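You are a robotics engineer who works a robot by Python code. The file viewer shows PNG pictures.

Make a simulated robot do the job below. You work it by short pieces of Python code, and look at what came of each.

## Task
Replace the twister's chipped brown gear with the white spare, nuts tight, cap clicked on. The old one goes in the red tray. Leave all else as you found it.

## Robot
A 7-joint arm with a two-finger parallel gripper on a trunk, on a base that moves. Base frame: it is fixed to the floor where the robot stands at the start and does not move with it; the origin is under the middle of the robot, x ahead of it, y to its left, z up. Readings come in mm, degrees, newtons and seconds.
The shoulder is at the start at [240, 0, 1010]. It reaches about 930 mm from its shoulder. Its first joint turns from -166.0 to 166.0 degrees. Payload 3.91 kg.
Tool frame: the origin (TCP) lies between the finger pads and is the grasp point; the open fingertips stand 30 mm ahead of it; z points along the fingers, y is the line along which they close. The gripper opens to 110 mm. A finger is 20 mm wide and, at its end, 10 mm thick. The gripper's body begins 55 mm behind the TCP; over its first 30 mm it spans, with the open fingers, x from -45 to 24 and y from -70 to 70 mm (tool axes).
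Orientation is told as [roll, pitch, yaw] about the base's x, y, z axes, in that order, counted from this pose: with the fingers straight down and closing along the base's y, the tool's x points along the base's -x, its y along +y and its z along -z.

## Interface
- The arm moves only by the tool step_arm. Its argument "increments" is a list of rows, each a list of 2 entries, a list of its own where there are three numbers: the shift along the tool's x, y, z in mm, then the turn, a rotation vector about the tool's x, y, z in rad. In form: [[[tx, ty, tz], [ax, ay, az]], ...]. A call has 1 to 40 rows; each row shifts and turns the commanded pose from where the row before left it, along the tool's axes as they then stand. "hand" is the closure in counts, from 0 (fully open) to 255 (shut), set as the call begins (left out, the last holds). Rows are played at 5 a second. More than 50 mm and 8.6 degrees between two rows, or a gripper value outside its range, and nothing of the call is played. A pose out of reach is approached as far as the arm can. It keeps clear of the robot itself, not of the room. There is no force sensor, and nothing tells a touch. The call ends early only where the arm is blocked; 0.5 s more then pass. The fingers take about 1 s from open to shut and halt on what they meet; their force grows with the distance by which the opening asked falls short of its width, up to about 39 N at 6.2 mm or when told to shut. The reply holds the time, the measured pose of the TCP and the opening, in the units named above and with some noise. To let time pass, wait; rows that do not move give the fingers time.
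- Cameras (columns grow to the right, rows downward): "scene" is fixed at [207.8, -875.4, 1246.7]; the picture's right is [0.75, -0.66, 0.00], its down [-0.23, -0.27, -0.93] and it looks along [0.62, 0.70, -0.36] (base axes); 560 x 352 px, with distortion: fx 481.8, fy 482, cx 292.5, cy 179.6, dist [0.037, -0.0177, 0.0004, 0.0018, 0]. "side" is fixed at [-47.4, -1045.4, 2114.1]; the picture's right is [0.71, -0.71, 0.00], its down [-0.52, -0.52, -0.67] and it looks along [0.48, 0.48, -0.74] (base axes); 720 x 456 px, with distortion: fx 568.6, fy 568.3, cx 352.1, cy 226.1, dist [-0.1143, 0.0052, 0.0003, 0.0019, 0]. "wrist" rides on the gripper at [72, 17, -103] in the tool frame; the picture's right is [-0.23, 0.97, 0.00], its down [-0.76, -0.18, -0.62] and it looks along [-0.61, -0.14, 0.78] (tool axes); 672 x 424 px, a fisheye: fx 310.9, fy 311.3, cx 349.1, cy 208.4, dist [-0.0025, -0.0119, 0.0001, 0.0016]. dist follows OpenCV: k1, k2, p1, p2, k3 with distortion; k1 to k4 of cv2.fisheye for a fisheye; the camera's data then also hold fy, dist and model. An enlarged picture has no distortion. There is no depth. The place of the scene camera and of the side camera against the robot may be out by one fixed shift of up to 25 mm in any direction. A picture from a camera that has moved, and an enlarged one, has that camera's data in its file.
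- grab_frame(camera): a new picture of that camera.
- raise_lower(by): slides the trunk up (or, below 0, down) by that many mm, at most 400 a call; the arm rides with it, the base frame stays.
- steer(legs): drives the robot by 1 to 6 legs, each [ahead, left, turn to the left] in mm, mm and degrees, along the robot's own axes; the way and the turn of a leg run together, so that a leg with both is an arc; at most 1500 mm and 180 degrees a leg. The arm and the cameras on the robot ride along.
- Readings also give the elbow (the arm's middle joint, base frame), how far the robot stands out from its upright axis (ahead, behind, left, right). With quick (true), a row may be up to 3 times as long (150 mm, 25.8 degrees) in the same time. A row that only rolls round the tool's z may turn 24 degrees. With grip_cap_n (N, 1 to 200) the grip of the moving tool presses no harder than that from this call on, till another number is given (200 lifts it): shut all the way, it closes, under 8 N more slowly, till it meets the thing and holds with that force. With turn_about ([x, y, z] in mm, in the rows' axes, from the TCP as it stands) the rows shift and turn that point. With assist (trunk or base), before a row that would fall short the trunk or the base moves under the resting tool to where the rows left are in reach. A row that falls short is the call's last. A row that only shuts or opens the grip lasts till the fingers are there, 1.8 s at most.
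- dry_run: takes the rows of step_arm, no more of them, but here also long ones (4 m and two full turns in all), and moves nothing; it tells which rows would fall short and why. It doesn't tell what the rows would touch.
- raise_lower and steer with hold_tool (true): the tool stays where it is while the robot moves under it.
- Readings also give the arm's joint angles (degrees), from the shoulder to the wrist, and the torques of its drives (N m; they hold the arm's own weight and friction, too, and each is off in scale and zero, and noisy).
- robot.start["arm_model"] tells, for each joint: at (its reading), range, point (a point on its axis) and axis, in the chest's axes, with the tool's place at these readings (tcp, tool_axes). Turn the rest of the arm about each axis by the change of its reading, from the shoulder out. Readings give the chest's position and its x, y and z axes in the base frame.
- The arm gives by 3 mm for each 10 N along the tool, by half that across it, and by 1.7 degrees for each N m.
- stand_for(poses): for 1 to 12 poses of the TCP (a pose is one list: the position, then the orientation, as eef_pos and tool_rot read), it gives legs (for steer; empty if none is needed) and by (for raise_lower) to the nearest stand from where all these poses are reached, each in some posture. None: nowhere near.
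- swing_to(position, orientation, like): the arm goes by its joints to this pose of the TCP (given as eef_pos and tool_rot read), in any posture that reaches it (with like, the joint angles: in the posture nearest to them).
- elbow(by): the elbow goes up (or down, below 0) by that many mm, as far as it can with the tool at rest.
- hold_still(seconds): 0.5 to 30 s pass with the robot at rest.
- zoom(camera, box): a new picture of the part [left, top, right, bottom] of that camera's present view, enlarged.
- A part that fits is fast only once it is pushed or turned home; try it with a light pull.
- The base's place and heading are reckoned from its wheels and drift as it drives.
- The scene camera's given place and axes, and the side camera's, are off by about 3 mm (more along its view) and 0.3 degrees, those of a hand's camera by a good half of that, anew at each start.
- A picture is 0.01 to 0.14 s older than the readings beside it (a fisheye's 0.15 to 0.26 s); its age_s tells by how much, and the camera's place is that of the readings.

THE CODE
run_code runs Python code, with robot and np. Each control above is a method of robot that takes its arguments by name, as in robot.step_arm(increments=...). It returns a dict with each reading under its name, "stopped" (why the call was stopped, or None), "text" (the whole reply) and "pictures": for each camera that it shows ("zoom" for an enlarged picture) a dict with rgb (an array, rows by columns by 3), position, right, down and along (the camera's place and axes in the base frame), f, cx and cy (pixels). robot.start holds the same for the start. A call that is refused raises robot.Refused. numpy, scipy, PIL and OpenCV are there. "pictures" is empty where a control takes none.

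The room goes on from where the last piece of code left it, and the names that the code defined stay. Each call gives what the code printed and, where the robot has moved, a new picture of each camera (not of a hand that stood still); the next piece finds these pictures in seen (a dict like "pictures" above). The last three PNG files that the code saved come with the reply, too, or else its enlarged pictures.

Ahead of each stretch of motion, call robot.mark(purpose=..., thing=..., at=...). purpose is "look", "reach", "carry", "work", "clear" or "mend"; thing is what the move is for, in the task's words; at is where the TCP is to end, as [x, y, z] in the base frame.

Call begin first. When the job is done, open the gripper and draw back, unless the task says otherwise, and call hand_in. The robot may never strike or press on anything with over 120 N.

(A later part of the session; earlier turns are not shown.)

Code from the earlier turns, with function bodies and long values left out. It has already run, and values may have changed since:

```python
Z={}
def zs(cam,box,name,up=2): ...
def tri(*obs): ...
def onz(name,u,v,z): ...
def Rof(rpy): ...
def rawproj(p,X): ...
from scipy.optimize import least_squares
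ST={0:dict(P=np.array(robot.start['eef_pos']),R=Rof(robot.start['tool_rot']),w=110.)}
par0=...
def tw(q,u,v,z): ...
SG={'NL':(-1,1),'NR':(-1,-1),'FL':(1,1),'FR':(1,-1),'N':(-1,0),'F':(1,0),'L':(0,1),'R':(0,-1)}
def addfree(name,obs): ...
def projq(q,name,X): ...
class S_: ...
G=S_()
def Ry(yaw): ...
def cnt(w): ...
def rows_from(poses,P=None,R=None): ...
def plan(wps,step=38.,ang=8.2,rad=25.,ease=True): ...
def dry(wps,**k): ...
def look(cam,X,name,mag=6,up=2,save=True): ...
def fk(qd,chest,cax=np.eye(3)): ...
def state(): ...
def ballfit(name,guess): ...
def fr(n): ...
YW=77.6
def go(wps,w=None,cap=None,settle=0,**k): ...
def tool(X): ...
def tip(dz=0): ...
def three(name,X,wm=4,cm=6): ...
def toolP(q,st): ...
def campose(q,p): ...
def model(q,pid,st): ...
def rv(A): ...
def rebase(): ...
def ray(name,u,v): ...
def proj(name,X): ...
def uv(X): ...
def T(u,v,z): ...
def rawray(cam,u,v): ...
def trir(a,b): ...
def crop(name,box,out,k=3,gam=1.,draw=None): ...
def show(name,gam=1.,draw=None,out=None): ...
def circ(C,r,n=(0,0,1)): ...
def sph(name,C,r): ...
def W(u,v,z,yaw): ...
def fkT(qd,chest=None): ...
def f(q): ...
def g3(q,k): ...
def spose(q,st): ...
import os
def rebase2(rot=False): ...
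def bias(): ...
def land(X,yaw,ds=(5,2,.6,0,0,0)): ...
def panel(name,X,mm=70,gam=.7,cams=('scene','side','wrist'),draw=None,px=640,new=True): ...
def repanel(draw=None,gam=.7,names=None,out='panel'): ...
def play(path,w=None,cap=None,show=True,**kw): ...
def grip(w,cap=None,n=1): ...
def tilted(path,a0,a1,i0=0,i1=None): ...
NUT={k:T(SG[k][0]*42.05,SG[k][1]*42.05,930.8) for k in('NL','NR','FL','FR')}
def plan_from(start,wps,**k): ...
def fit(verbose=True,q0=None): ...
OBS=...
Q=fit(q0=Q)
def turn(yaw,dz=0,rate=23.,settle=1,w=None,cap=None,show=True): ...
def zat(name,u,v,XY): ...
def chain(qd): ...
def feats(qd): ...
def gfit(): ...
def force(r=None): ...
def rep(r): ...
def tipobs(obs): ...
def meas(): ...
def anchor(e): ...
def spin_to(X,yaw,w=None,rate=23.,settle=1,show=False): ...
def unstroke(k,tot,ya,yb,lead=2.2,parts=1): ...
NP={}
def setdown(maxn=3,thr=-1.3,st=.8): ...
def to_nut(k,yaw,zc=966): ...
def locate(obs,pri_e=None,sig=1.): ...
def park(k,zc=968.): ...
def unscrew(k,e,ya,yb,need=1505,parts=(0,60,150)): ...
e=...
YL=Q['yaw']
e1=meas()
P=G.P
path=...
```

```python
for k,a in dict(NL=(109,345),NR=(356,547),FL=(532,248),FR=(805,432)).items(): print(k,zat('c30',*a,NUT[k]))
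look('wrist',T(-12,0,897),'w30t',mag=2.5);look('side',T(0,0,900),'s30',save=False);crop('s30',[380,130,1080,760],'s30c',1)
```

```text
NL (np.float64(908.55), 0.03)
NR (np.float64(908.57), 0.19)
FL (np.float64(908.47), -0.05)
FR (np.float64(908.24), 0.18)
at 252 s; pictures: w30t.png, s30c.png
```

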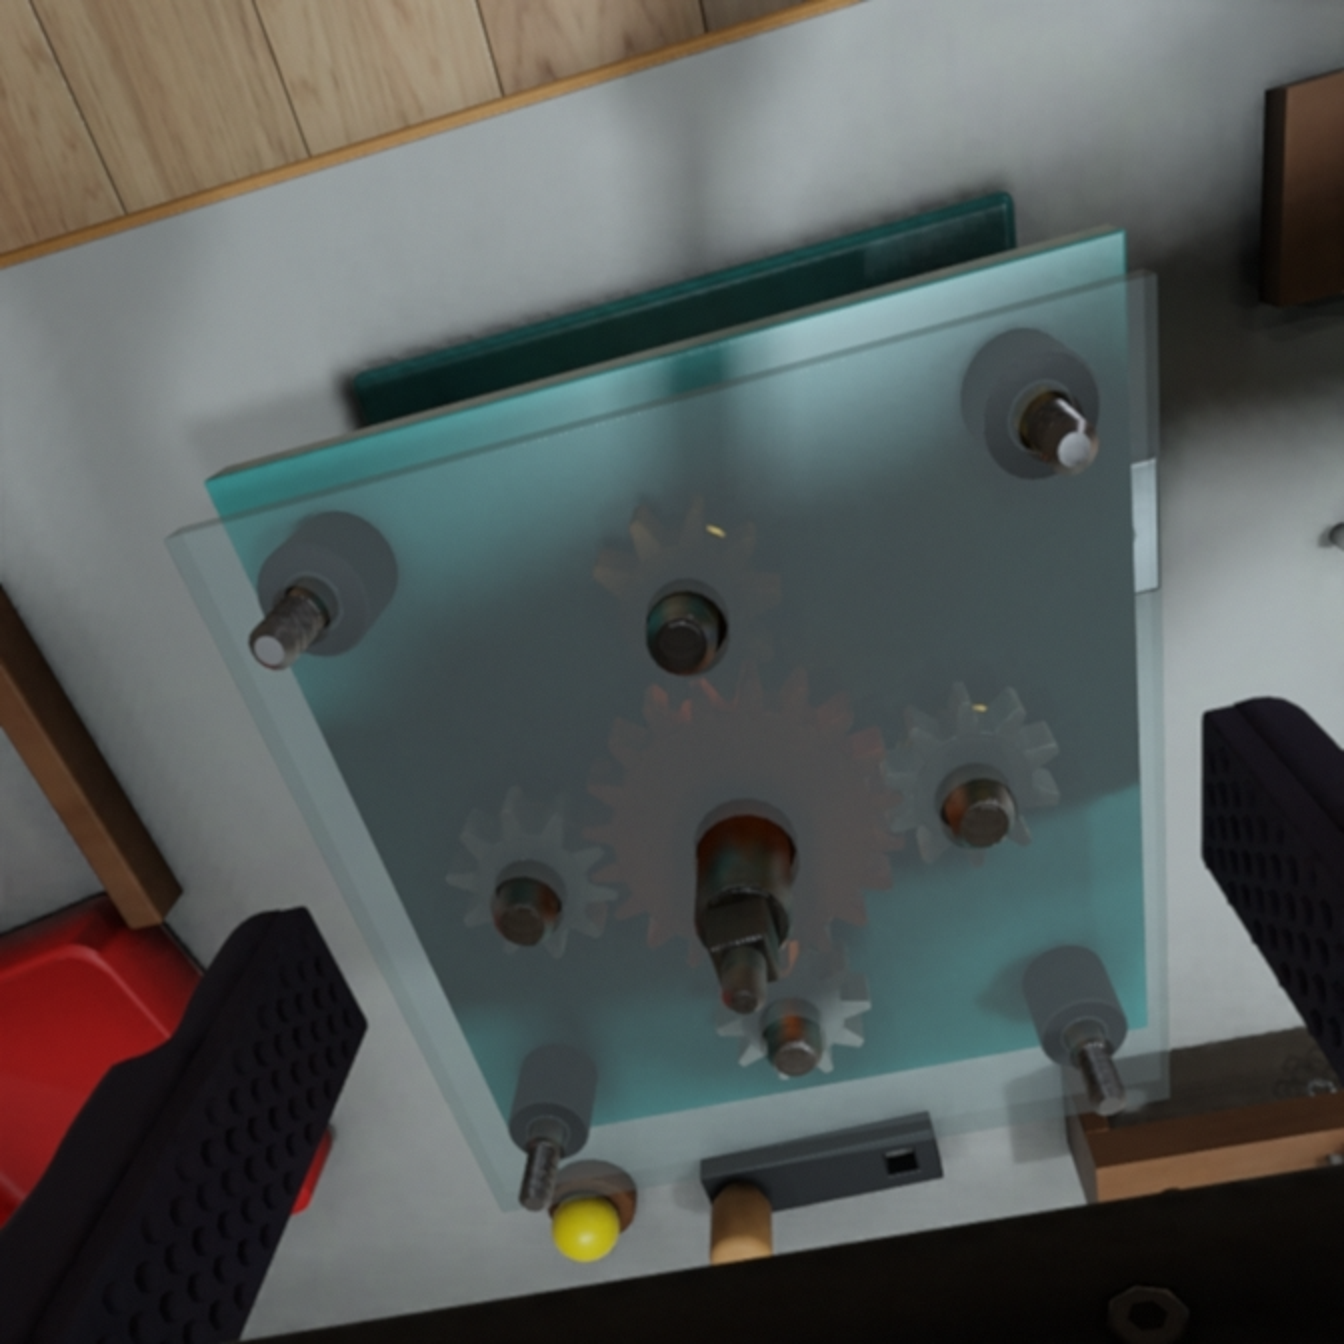

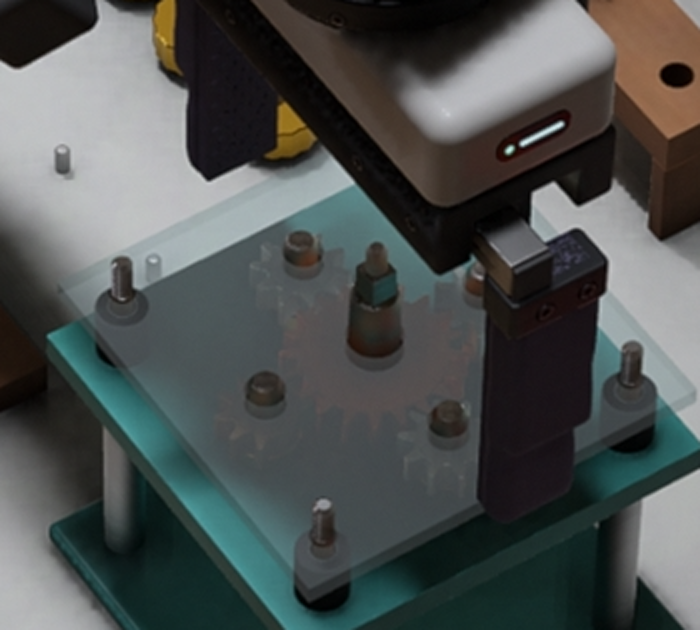

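```python
par0['zstud']=908.5;Q['zstud']=908.47
_m3=model
def model(q,pid,st):
    if pid.startswith('stud'):
        a,b=SG[pid[5:]];return tw(q,a*q['s'],b*q['s'],q['zstud'])
    return _m3(q,pid,st)
def loc6(obs,e=None,keep=True):
    st=Z[obs[0][0]]['st'];e=meas() if e is None else e;ST[st]['sc']=4
    def f(x):
        for i in range(6): Q[f'P{st}_{i}']=x[i]
        o=[]
        for n,u,v,p in obs:
            X=model(Q,p,st) if isinstance(p,str) else np.array(p);z=Z[n]
            sg=max(1.2,.6*z['up']*z.get('sig',1))*(1.5 if isinstance(p,str) and p[:3]=='tip' else 1)
            o+=list((proj(n,X)-(u,v))/sg)
        R=spose(Q,st)[1]
        return np.r_[o,(x[:3]-e)/.8,rv(R@ST[st]['R'].T)/.15,x[3:]/.2]
    o=least_squares(f,np.r_[e,0,0,0],loss='soft_l1');f(o.x)
    print('hand offset',o.x,'res',np.round(o.fun[:2*len(obs)],1))
    if keep: OBS.extend(x for x in obs if isinstance(x[3],str))
    return o.x
x=loc6([('w30t',1075,451,'stud:NL'),('w30t',268,652,'stud:NR'),('w30t',1110,1105,'stud:FL'),('w30t',532,1201,'stud:FR'),
('w30t',1125,231,'plt:NL'),('w30t',206,484,'plt:NR'),('w30t',1147,1026,'plt:FL'),
('c30',241,307,'tip:1:1'),('c30',334,286,'tip:-1:1'),('c30',580,566,'tip:1:-1'),('s30c',207,181,'tip:1:1'),('s30c',477,502,'tip:1:-1')])
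for a in [(1157,274),(165,540),(1169,1098),(502,1212)]:
    X=onz('w30t',*a,Q['zlt']);print(uv(X),tool(X))
```

```text
hand offset [-0.02  0.28 -1.51 -0.08  0.05 -0.07] res [-1.  -0.   2.9 -1.  -0.2 -0.8  2.6  1.  -0.7  0.3 -0.7 -1.1 -0.2 -0.
 -1.5  1.3 -0.   0.9 -0.2  2.1  0.1  1.3 -0.5 -0.9]
[-53.13  53.05 897.26] [53.13 52.69 35.26]
[-53.07 -52.98 897.26] [ 52.82 -53.34  35.34]
[ 53.08  53.03 897.26] [-53.08  52.91  35.12]
[ 53.15 -53.28 897.26] [-53.4  -53.4   35.21]
at 252 s; pictures: none, as the robot has not moved
```

```python
anchor(x[:3])
LIDG=T(0,0,918.2)
go([(*LIDG,YL)],step=6,settle=1)
robot.mark(purpose='carry',thing='clear lid',at=list(T(-32,-170,838)))
grip(0,cap=22)
panel('31',T(0,0,897),mm=130,px=800,cams=('scene','wrist'))
look('wrist',T(-12,0,897),'w31t',mag=2.3,save=False)
os.rename('panel.png','p0.png')
go([(*(LIDG+[0,0,24]),YL)],step=3.5,settle=1)
panel('32',T(0,0,905),mm=130,px=800,cams=('scene','wrist'))
```

```text
t 253.9 uvz [  0.    0.  918.2] -12.4 err [-0.11 -1.49  0.6 ] rot [-0.17  0.14 -0.07] w 109.5 F [ 0.3 -0.2 -0.4] tq 0.05 q4,q7 106.2 101.7
t 254.8 uvz [  0.    0.  918.2] -12.4 err [-0.11 -1.59  0.5 ] rot [-0.17  0.14 -0.07] w 105.1 F [ 0.1 -0.   0.2] tq 0.02 q4,q7 106.2 101.7
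t 257.1 uvz [  0.    0.  942.2] -12.4 err [ 0.29 -0.39 -1.9 ] rot [-0.17  0.14 -0.07] w 105.0 F [0.1 0.1 1.1] tq -0.01 q4,q7 104.9 102.0
at 257 s; pictures: scene, wrist, side, p0.png, panel.png
```

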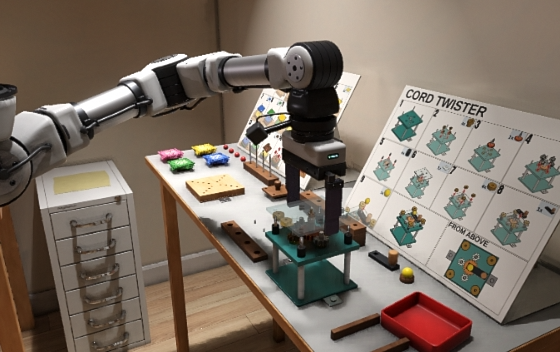

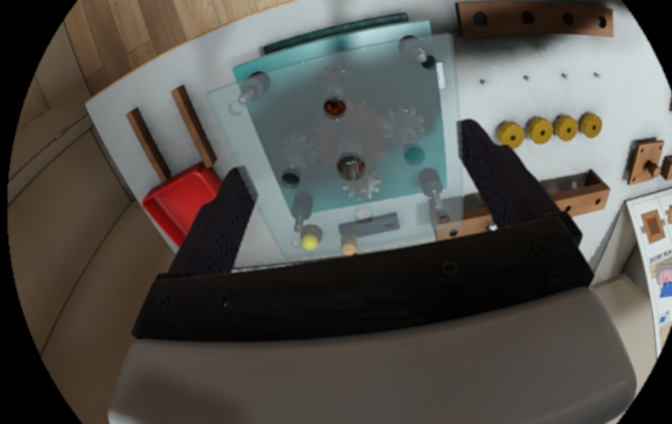

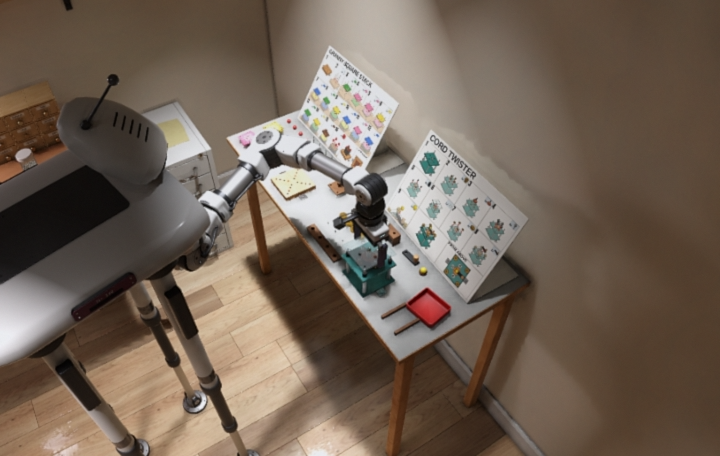

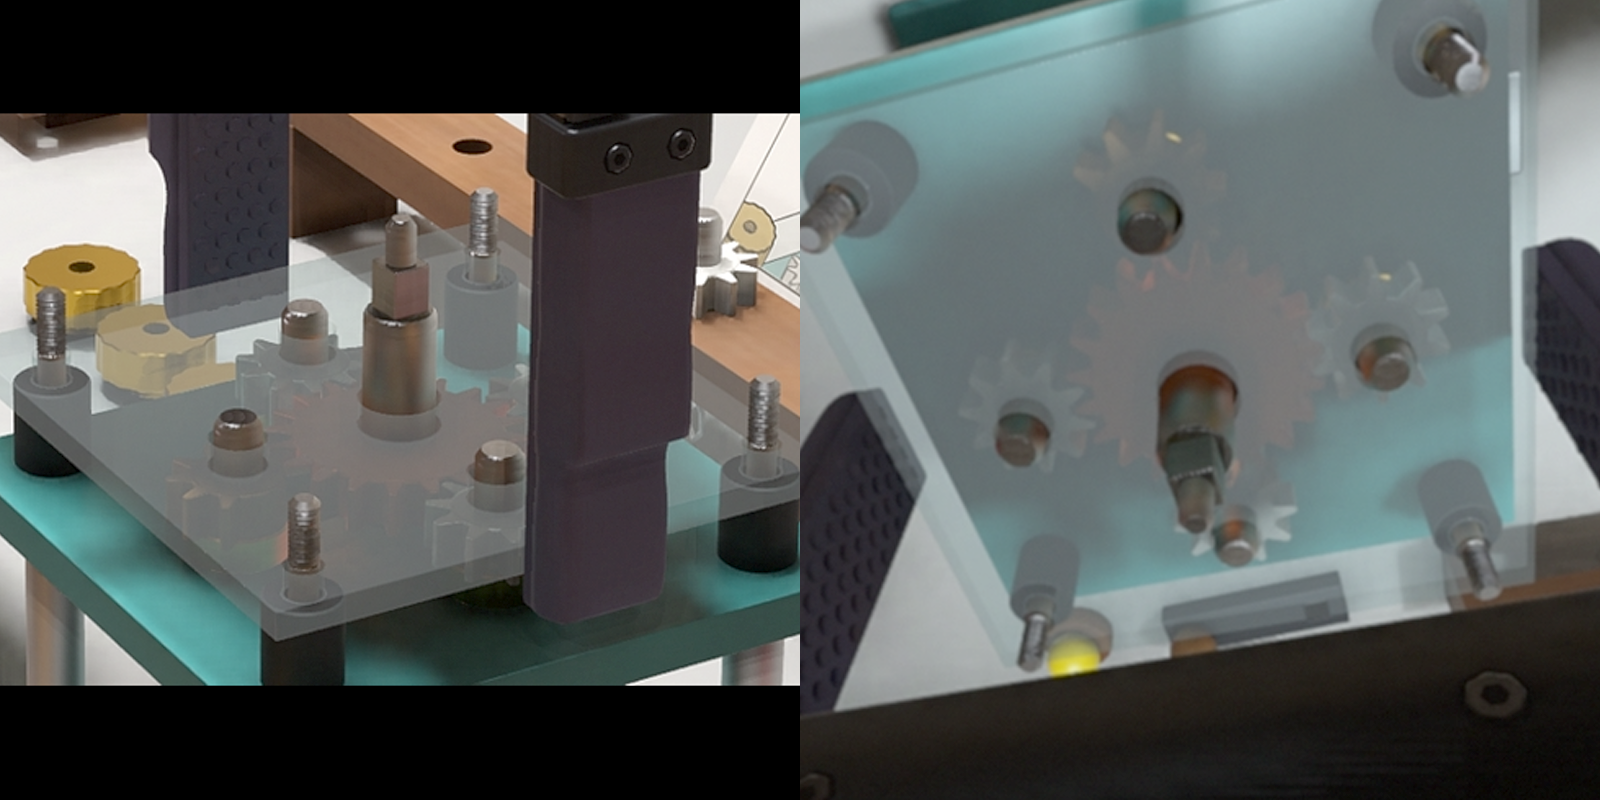

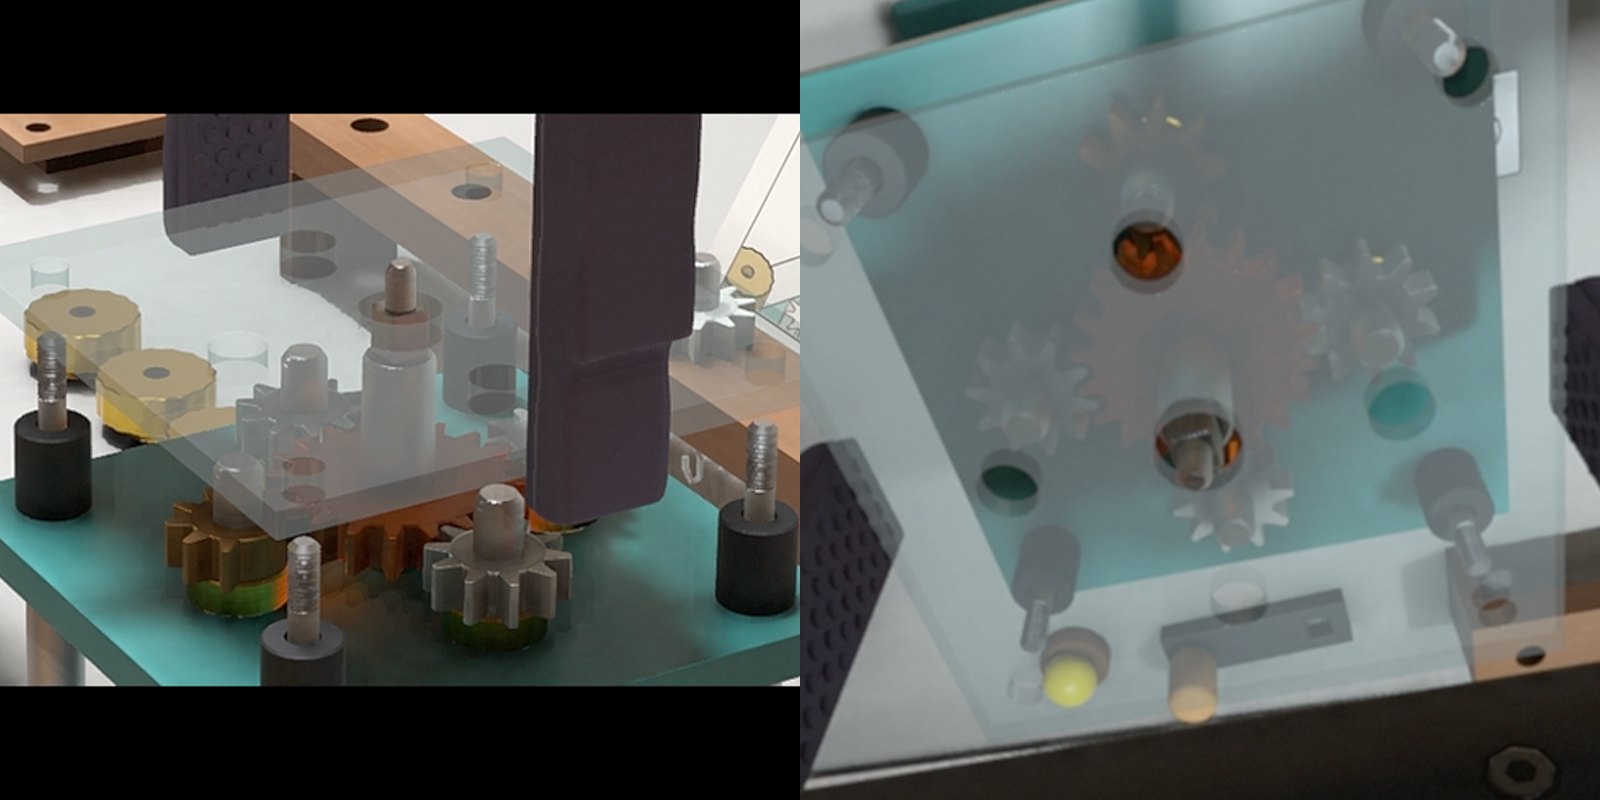

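```python
LIDP=T(-32,-170,838.6)
path=[np.r_[G.P+[0,0,d],YL] for d in (3,9,17)]
path+=plan_from(path[-1],[W(0,0,975,YL),W(-32,-170,965,YL),W(-32,-170,848,YL)],rad=35)[:-1]+land(LIDP,YL,(4.5,1.6,.4,0,0,0))
play(path);print(meas())
panel('33',T(-20,-170,815),mm=150,px=800,cams=('side','wrist'))
```

```text
t 261.0 uvz [ -32.  -170.   838.6] -12.4 err [-0.46  0.43  1.1 ] rot [-0.17  0.14 -0.07] w 105.0 F [ 0.1 -0.   0.4] tq 0.03 q4,q7 93.3 90.8
[-0.53  0.33  1.2 ]
at 261 s; pictures: scene, wrist, side, panel.png
```

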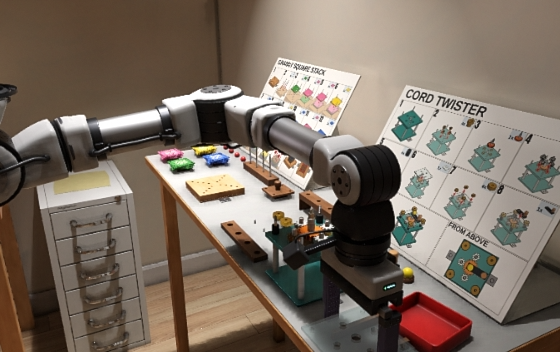

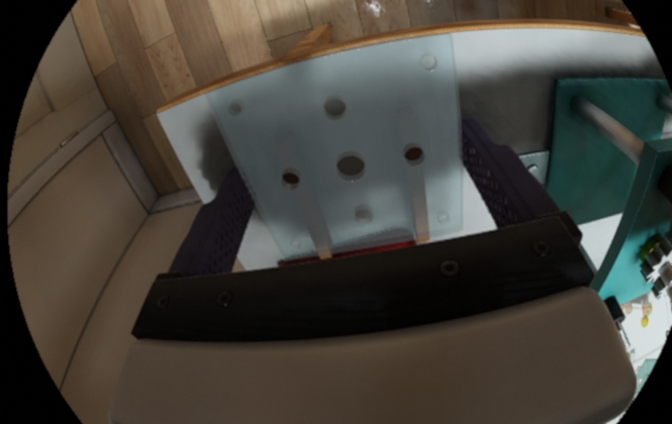

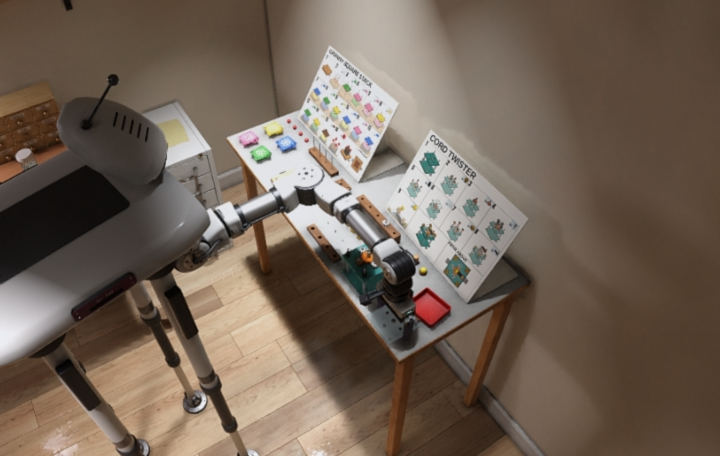

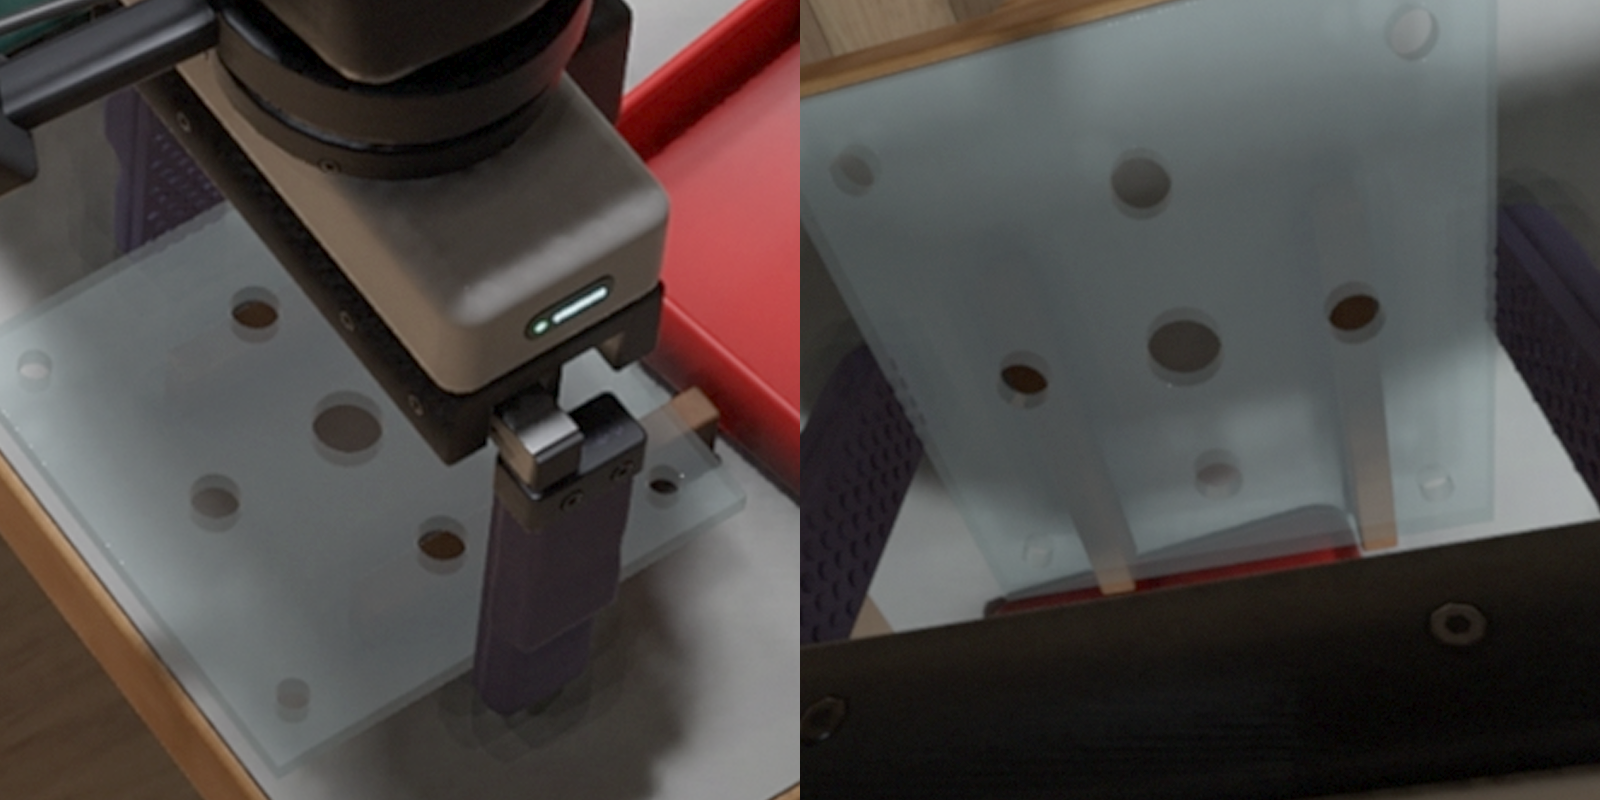

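```python
setdown(3,thr=-1.0,st=1.)
LIDP=G.P.copy()
robot.mark(purpose='clear',thing='clear lid',at=list(G.P+[0,0,110]))
grip(110);e1=meas();print(e1)
look('wrist',T(-30,-170,815),'w33b',mag=2.2,save=False)
GG=T(-30,0,923.2)
robot.mark(purpose='reach',thing='brown gear',at=list(GG))
play([np.r_[G.P+[0,0,d],YL] for d in (2,7,16,32)],show=False)
path=plan([W(-32,-170,955,YL),W(-30,0,965,YL),W(-30,0,942,YL)],rad=28)[1:]
play(path+[path[-1]]*2,w=20);print(meas())
panel('34',T(-25,0,895),mm=80)
look('wrist',T(-12,0,897),'w34t',mag=2.5)
```

```text
t 261.5 uvz [ -32.  -170.   837.6] -12.4 err [-0.36  0.33  1.6 ] rot [-0.17  0.14 -0.07] w 105.0 F [-0.1 -0.1 -1.3] tq 0.04 q4,q7 93.3 90.8
t 262.3 uvz [ -32.  -170.   837.6] -12.4 err [-0.56 -1.17 -0.1 ] rot [-0.17  0.14 -0.07] w 110.1 F [ 0.1 -0.   0.3] tq 0.00 q4,q7 93.3 90.8
[-0.26 -0.98  0.17]
t 266.3 uvz [-30.   0. 942.] -12.4 err [-0.51 -0.45 -0.5 ] rot [-0.17  0.14 -0.17] w 54.6 F [0.4 0.3 0.5] tq -0.02 q4,q7 110.6 97.9
[-0.78 -0.02 -0.43]
at 267 s; pictures: scene, wrist, side, panel.png, w34t.png
```

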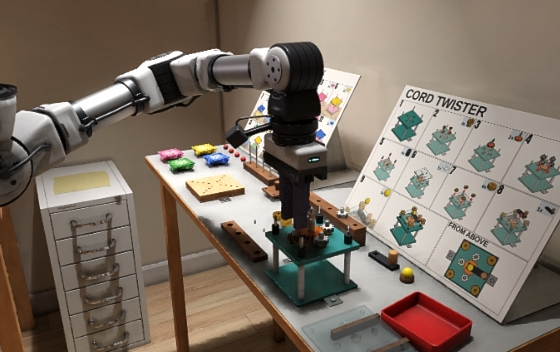

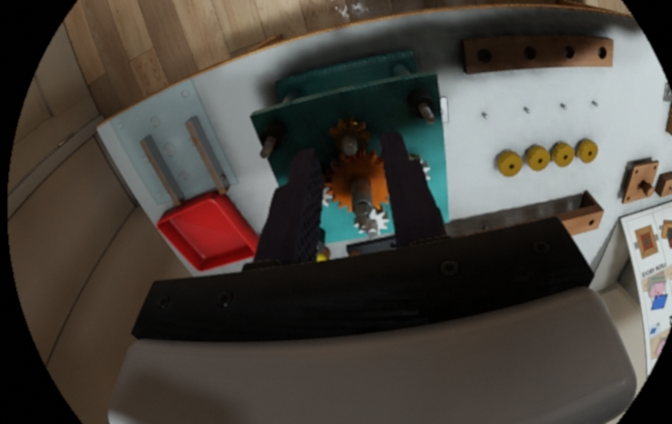

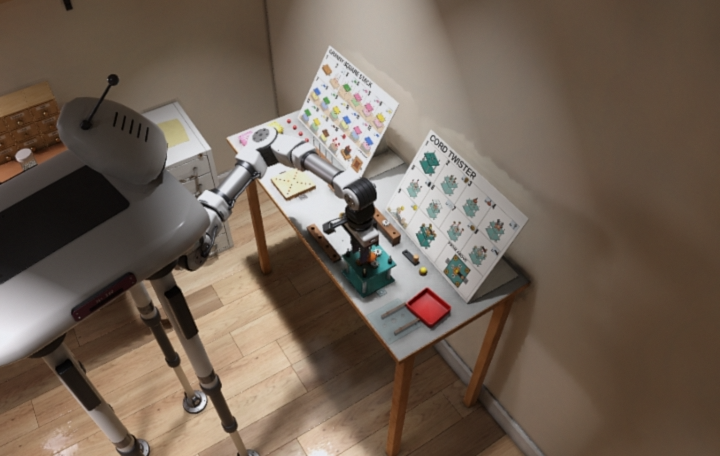

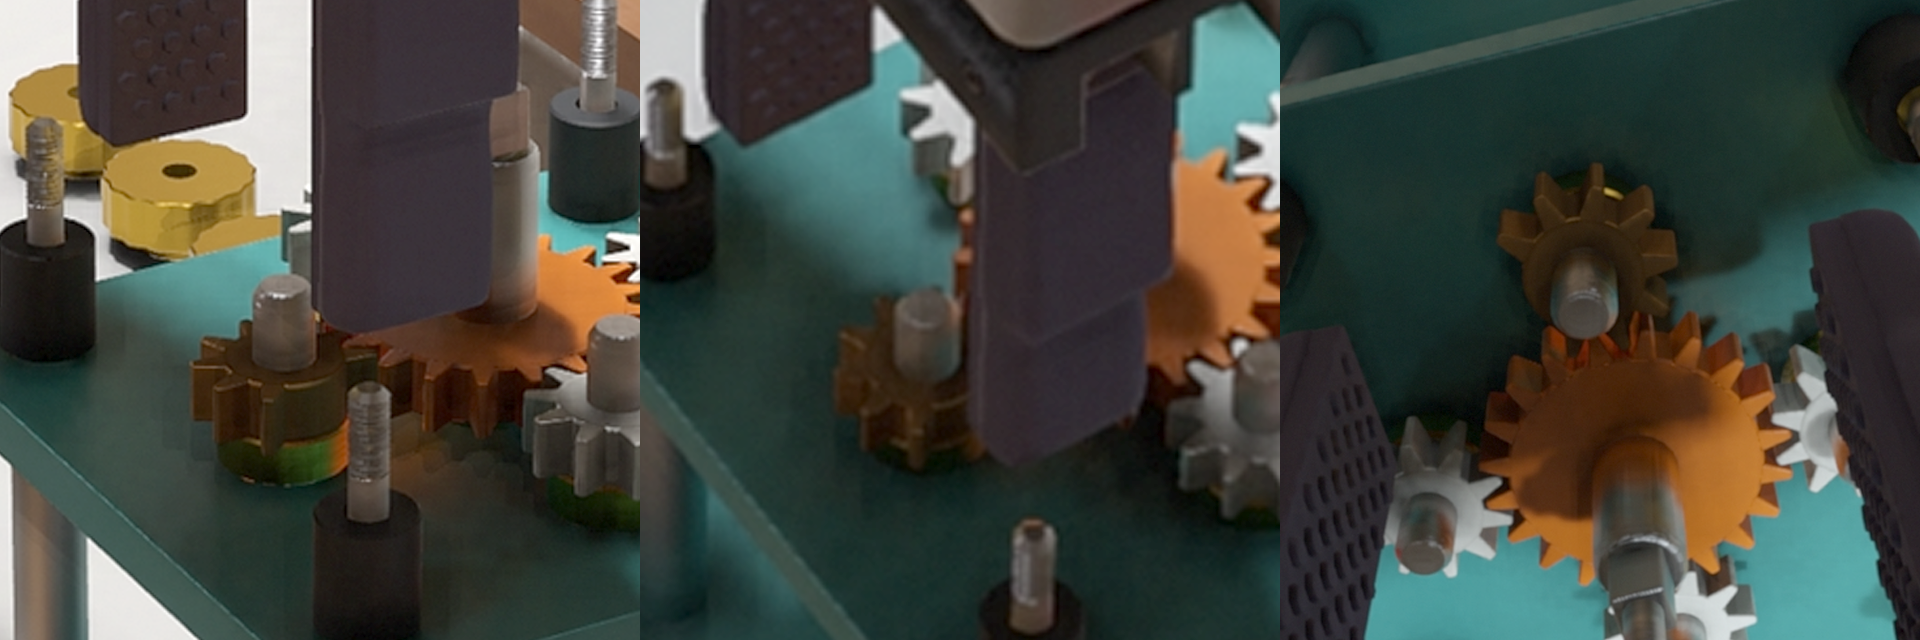

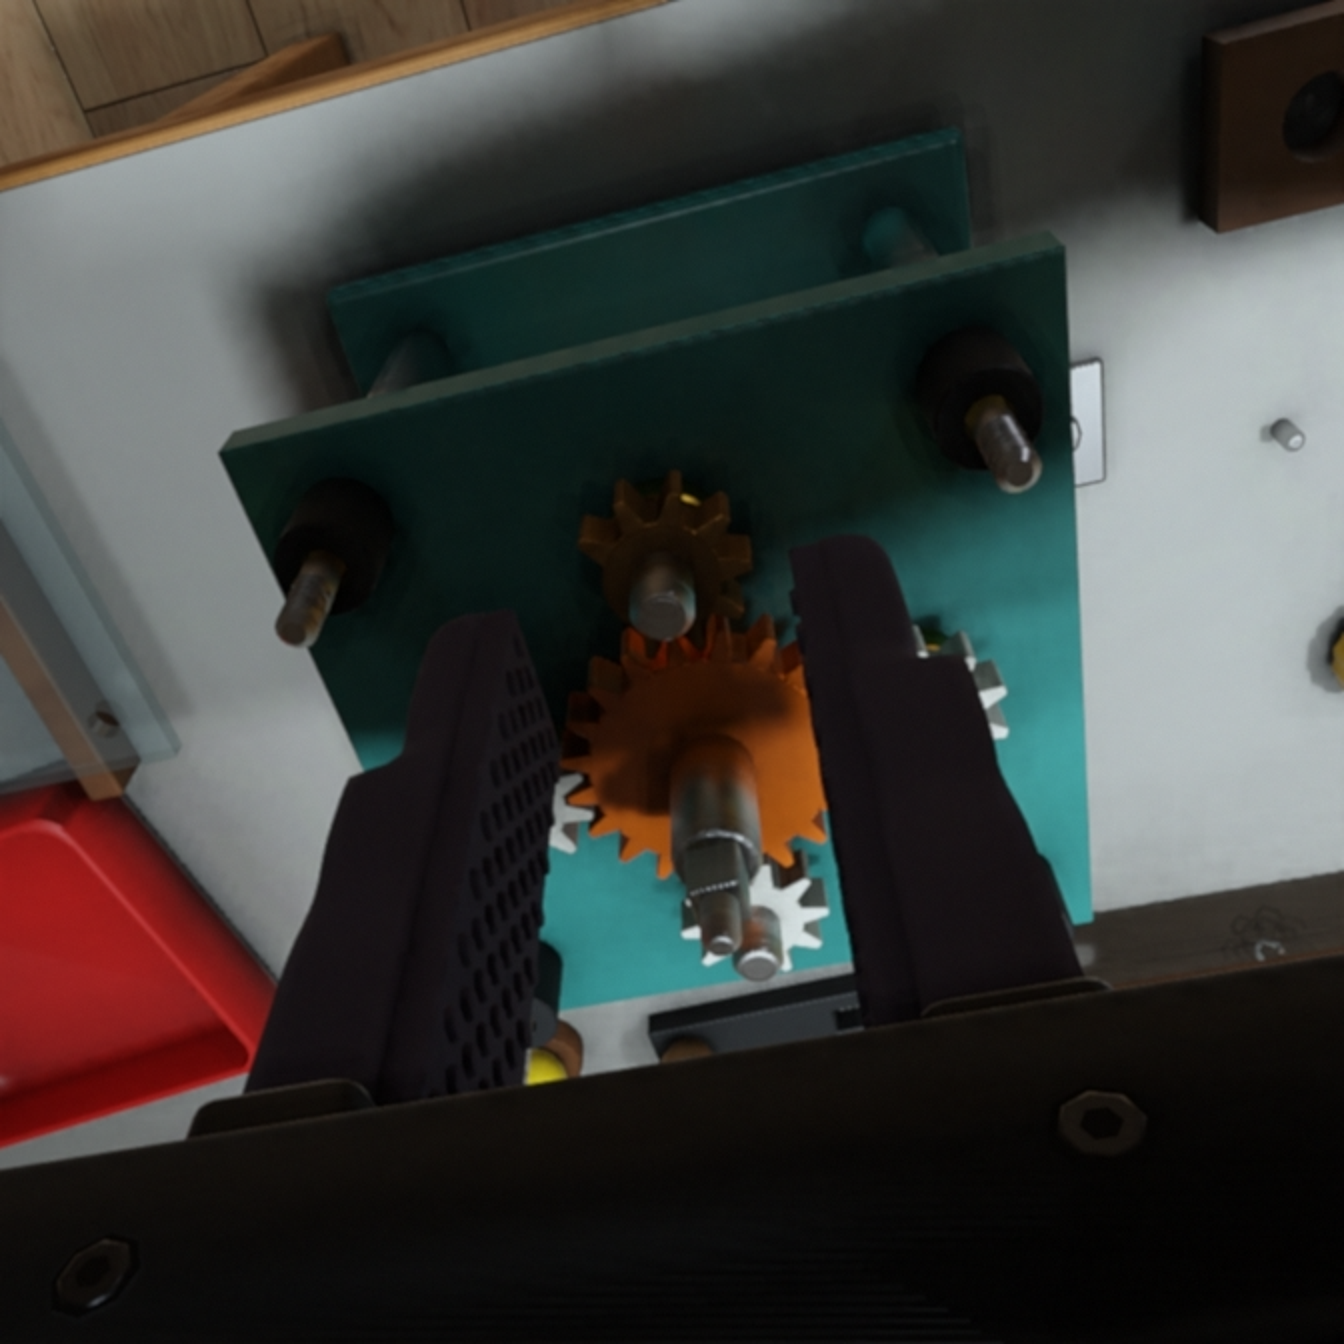

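```python
x=loc6([('w34t',1017,473,'stud:NL'),('w34t',293,632,'stud:NR'),('w34t',1066,249,'plt:NL'),('w34t',219,455,'plt:NR'),('w34t',1093,922,'plt:FL'),('w34t',1046,230,'plb:NL'),('w34t',234,432,'plb:NR')])
X,e=tri(('c34',281,286),('s34',285,303),('w34',303,307));print('brown shaft top',uv(X),e)
X,e=tri(('c34',615,325),('w34',146,554));print('R shaft top',uv(X),e)
print(uv(onz('w34t',759,965,901.3)),uv(onz('w34t',720,945,929.4)))
print('shaft foot z',zat('c34',284,358,T(-30,0,0)),zat('c34',612,402,T(0,-30,0)))
look('wrist',fr('spare')-[0,0,45],'whook',mag=6,up=1,save=False);look('scene',fr('spare')-[0,0,45],'chook',up=1,save=False)
def gearfit(name,C0,z,n,ro,mask,ri=None):
    """phase (deg, twister frame) of the tooth tips of a gear with n teeth, from the mask on a ring"""
    from scipy.ndimage import map_coordinates
    a=np.radians(np.arange(0,360,1.));m=mask(Z[name]['rgb'].astype(float));up=Z[name]['up'];out=[]
    for r in np.linspace(ri,ro,5):
        pp=proj(name,np.array([T(C0[0]+r*np.cos(t),C0[1]+r*np.sin(t),z) for t in a]))
        out.append(map_coordinates(m,[(pp[:,1]+.5)/up-.5,(pp[:,0]+.5)/up-.5],order=1))
    return a,np.mean(out,0)
for p in [(200,460),(204,500),(226,533),(262,566),(305,582),(485,510),(508,473),(510,432)]:
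    X=uv(onz('w34',*p,891.5));print(np.hypot(X[0],X[1]).round(1),(np.degrees(np.arctan2(X[1],X[0]))%18).round(1))
```

```text
hand offset [-0.49  0.78 -0.77 -0.15  0.26 -0.28] res [ 0.5  0.1  1.2  0.4 -1.9 -1.8 -0.4 -1.3 -0.8 -1.1  3.1  1.8 -0.8  1.2]
brown shaft top [-30.65  -0.02 901.16] [0.1, 0.7, 0.7]
R shaft top [ -0.15 -29.45 901.15] [0.0, 0.0]
[ 29.6    0.45 901.3 ] [ -0.76  -0.13 929.4 ]
shaft foot z (np.float64(890.86), 0.09) (np.float64(890.81), 0.54)
21.7 16.6
21.8 16.5
21.1 15.7
21.1 1.1
20.5 2.3
19.2 4.1
20.9 5.2
21.7 5.2
at 267 s; pictures: 621_zoom.png, 623_zoom.png
```

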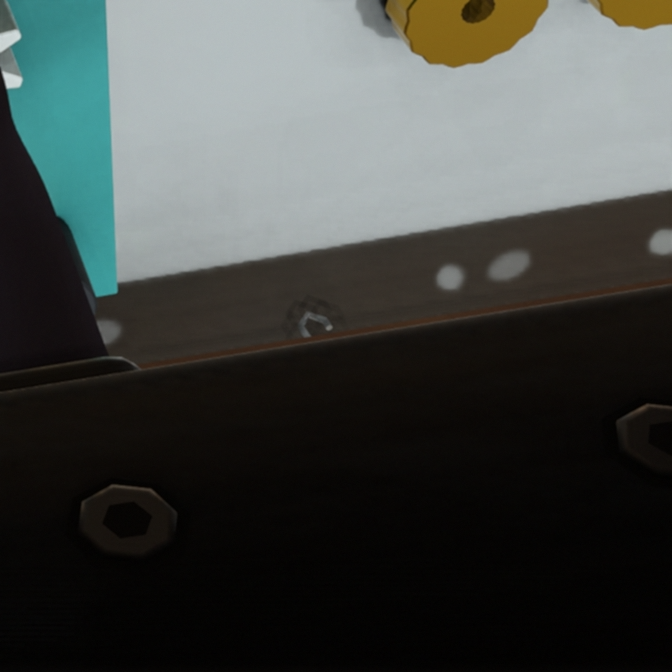

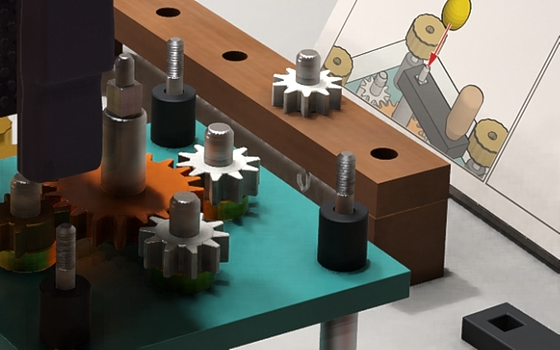

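```python
anchor(x[:3]*.8)
GG=T(-30.2,0,922.5)
go([(*GG,YL)],w=18,cap=200,step=8,settle=1)
robot.mark(purpose='carry',thing='brown gear',at=list(T(44,-186,852)))
grip(0,cap=25,n=2)
if G.r['grip_width']>8: grip(0)
panel('35',T(-28,0,895),mm=60,cams=('scene','wrist'));os.rename('panel.png','p0.png')
path=[np.r_[GG+[0,0,d],YL] for d in (1.5,4,8,13,19,26,34,43,52,59,63,64,64,64)]
play(path);print(meas())
panel('36',T(-28,0,925),mm=100)
look('wrist',T(-12,0,890),'w36t',mag=3)
```

```text
t 268.9 uvz [-30.2  -0.  922.5] -12.4 err [ 0.88 -0.79  0.8 ] rot [-0.27  0.16 -0.17] w 18.1 F [-0.1  0.   0.9] tq 0.00 q4,q7 111.4 97.7
t 270.1 uvz [-30.2  -0.  922.5] -12.4 err [ 0.88 -0.79  0.9 ] rot [-0.27  0.16 -0.17] w 6.6 F [0.1 0.1 0.2] tq 0.01 q4,q7 111.4 97.7
t 273.0 uvz [-30.2  -0.  986.5] -12.4 err [-0.12 -0.29  1.  ] rot [-0.27  0.16 -0.17] w 6.6 F [ 0.3  0.  -0.1] tq 0.00 q4,q7 107.2 98.8
[-0.26 -0.78  1.28]
at 273 s; pictures: scene, wrist, side, p0.png, panel.png, w36t.png
```

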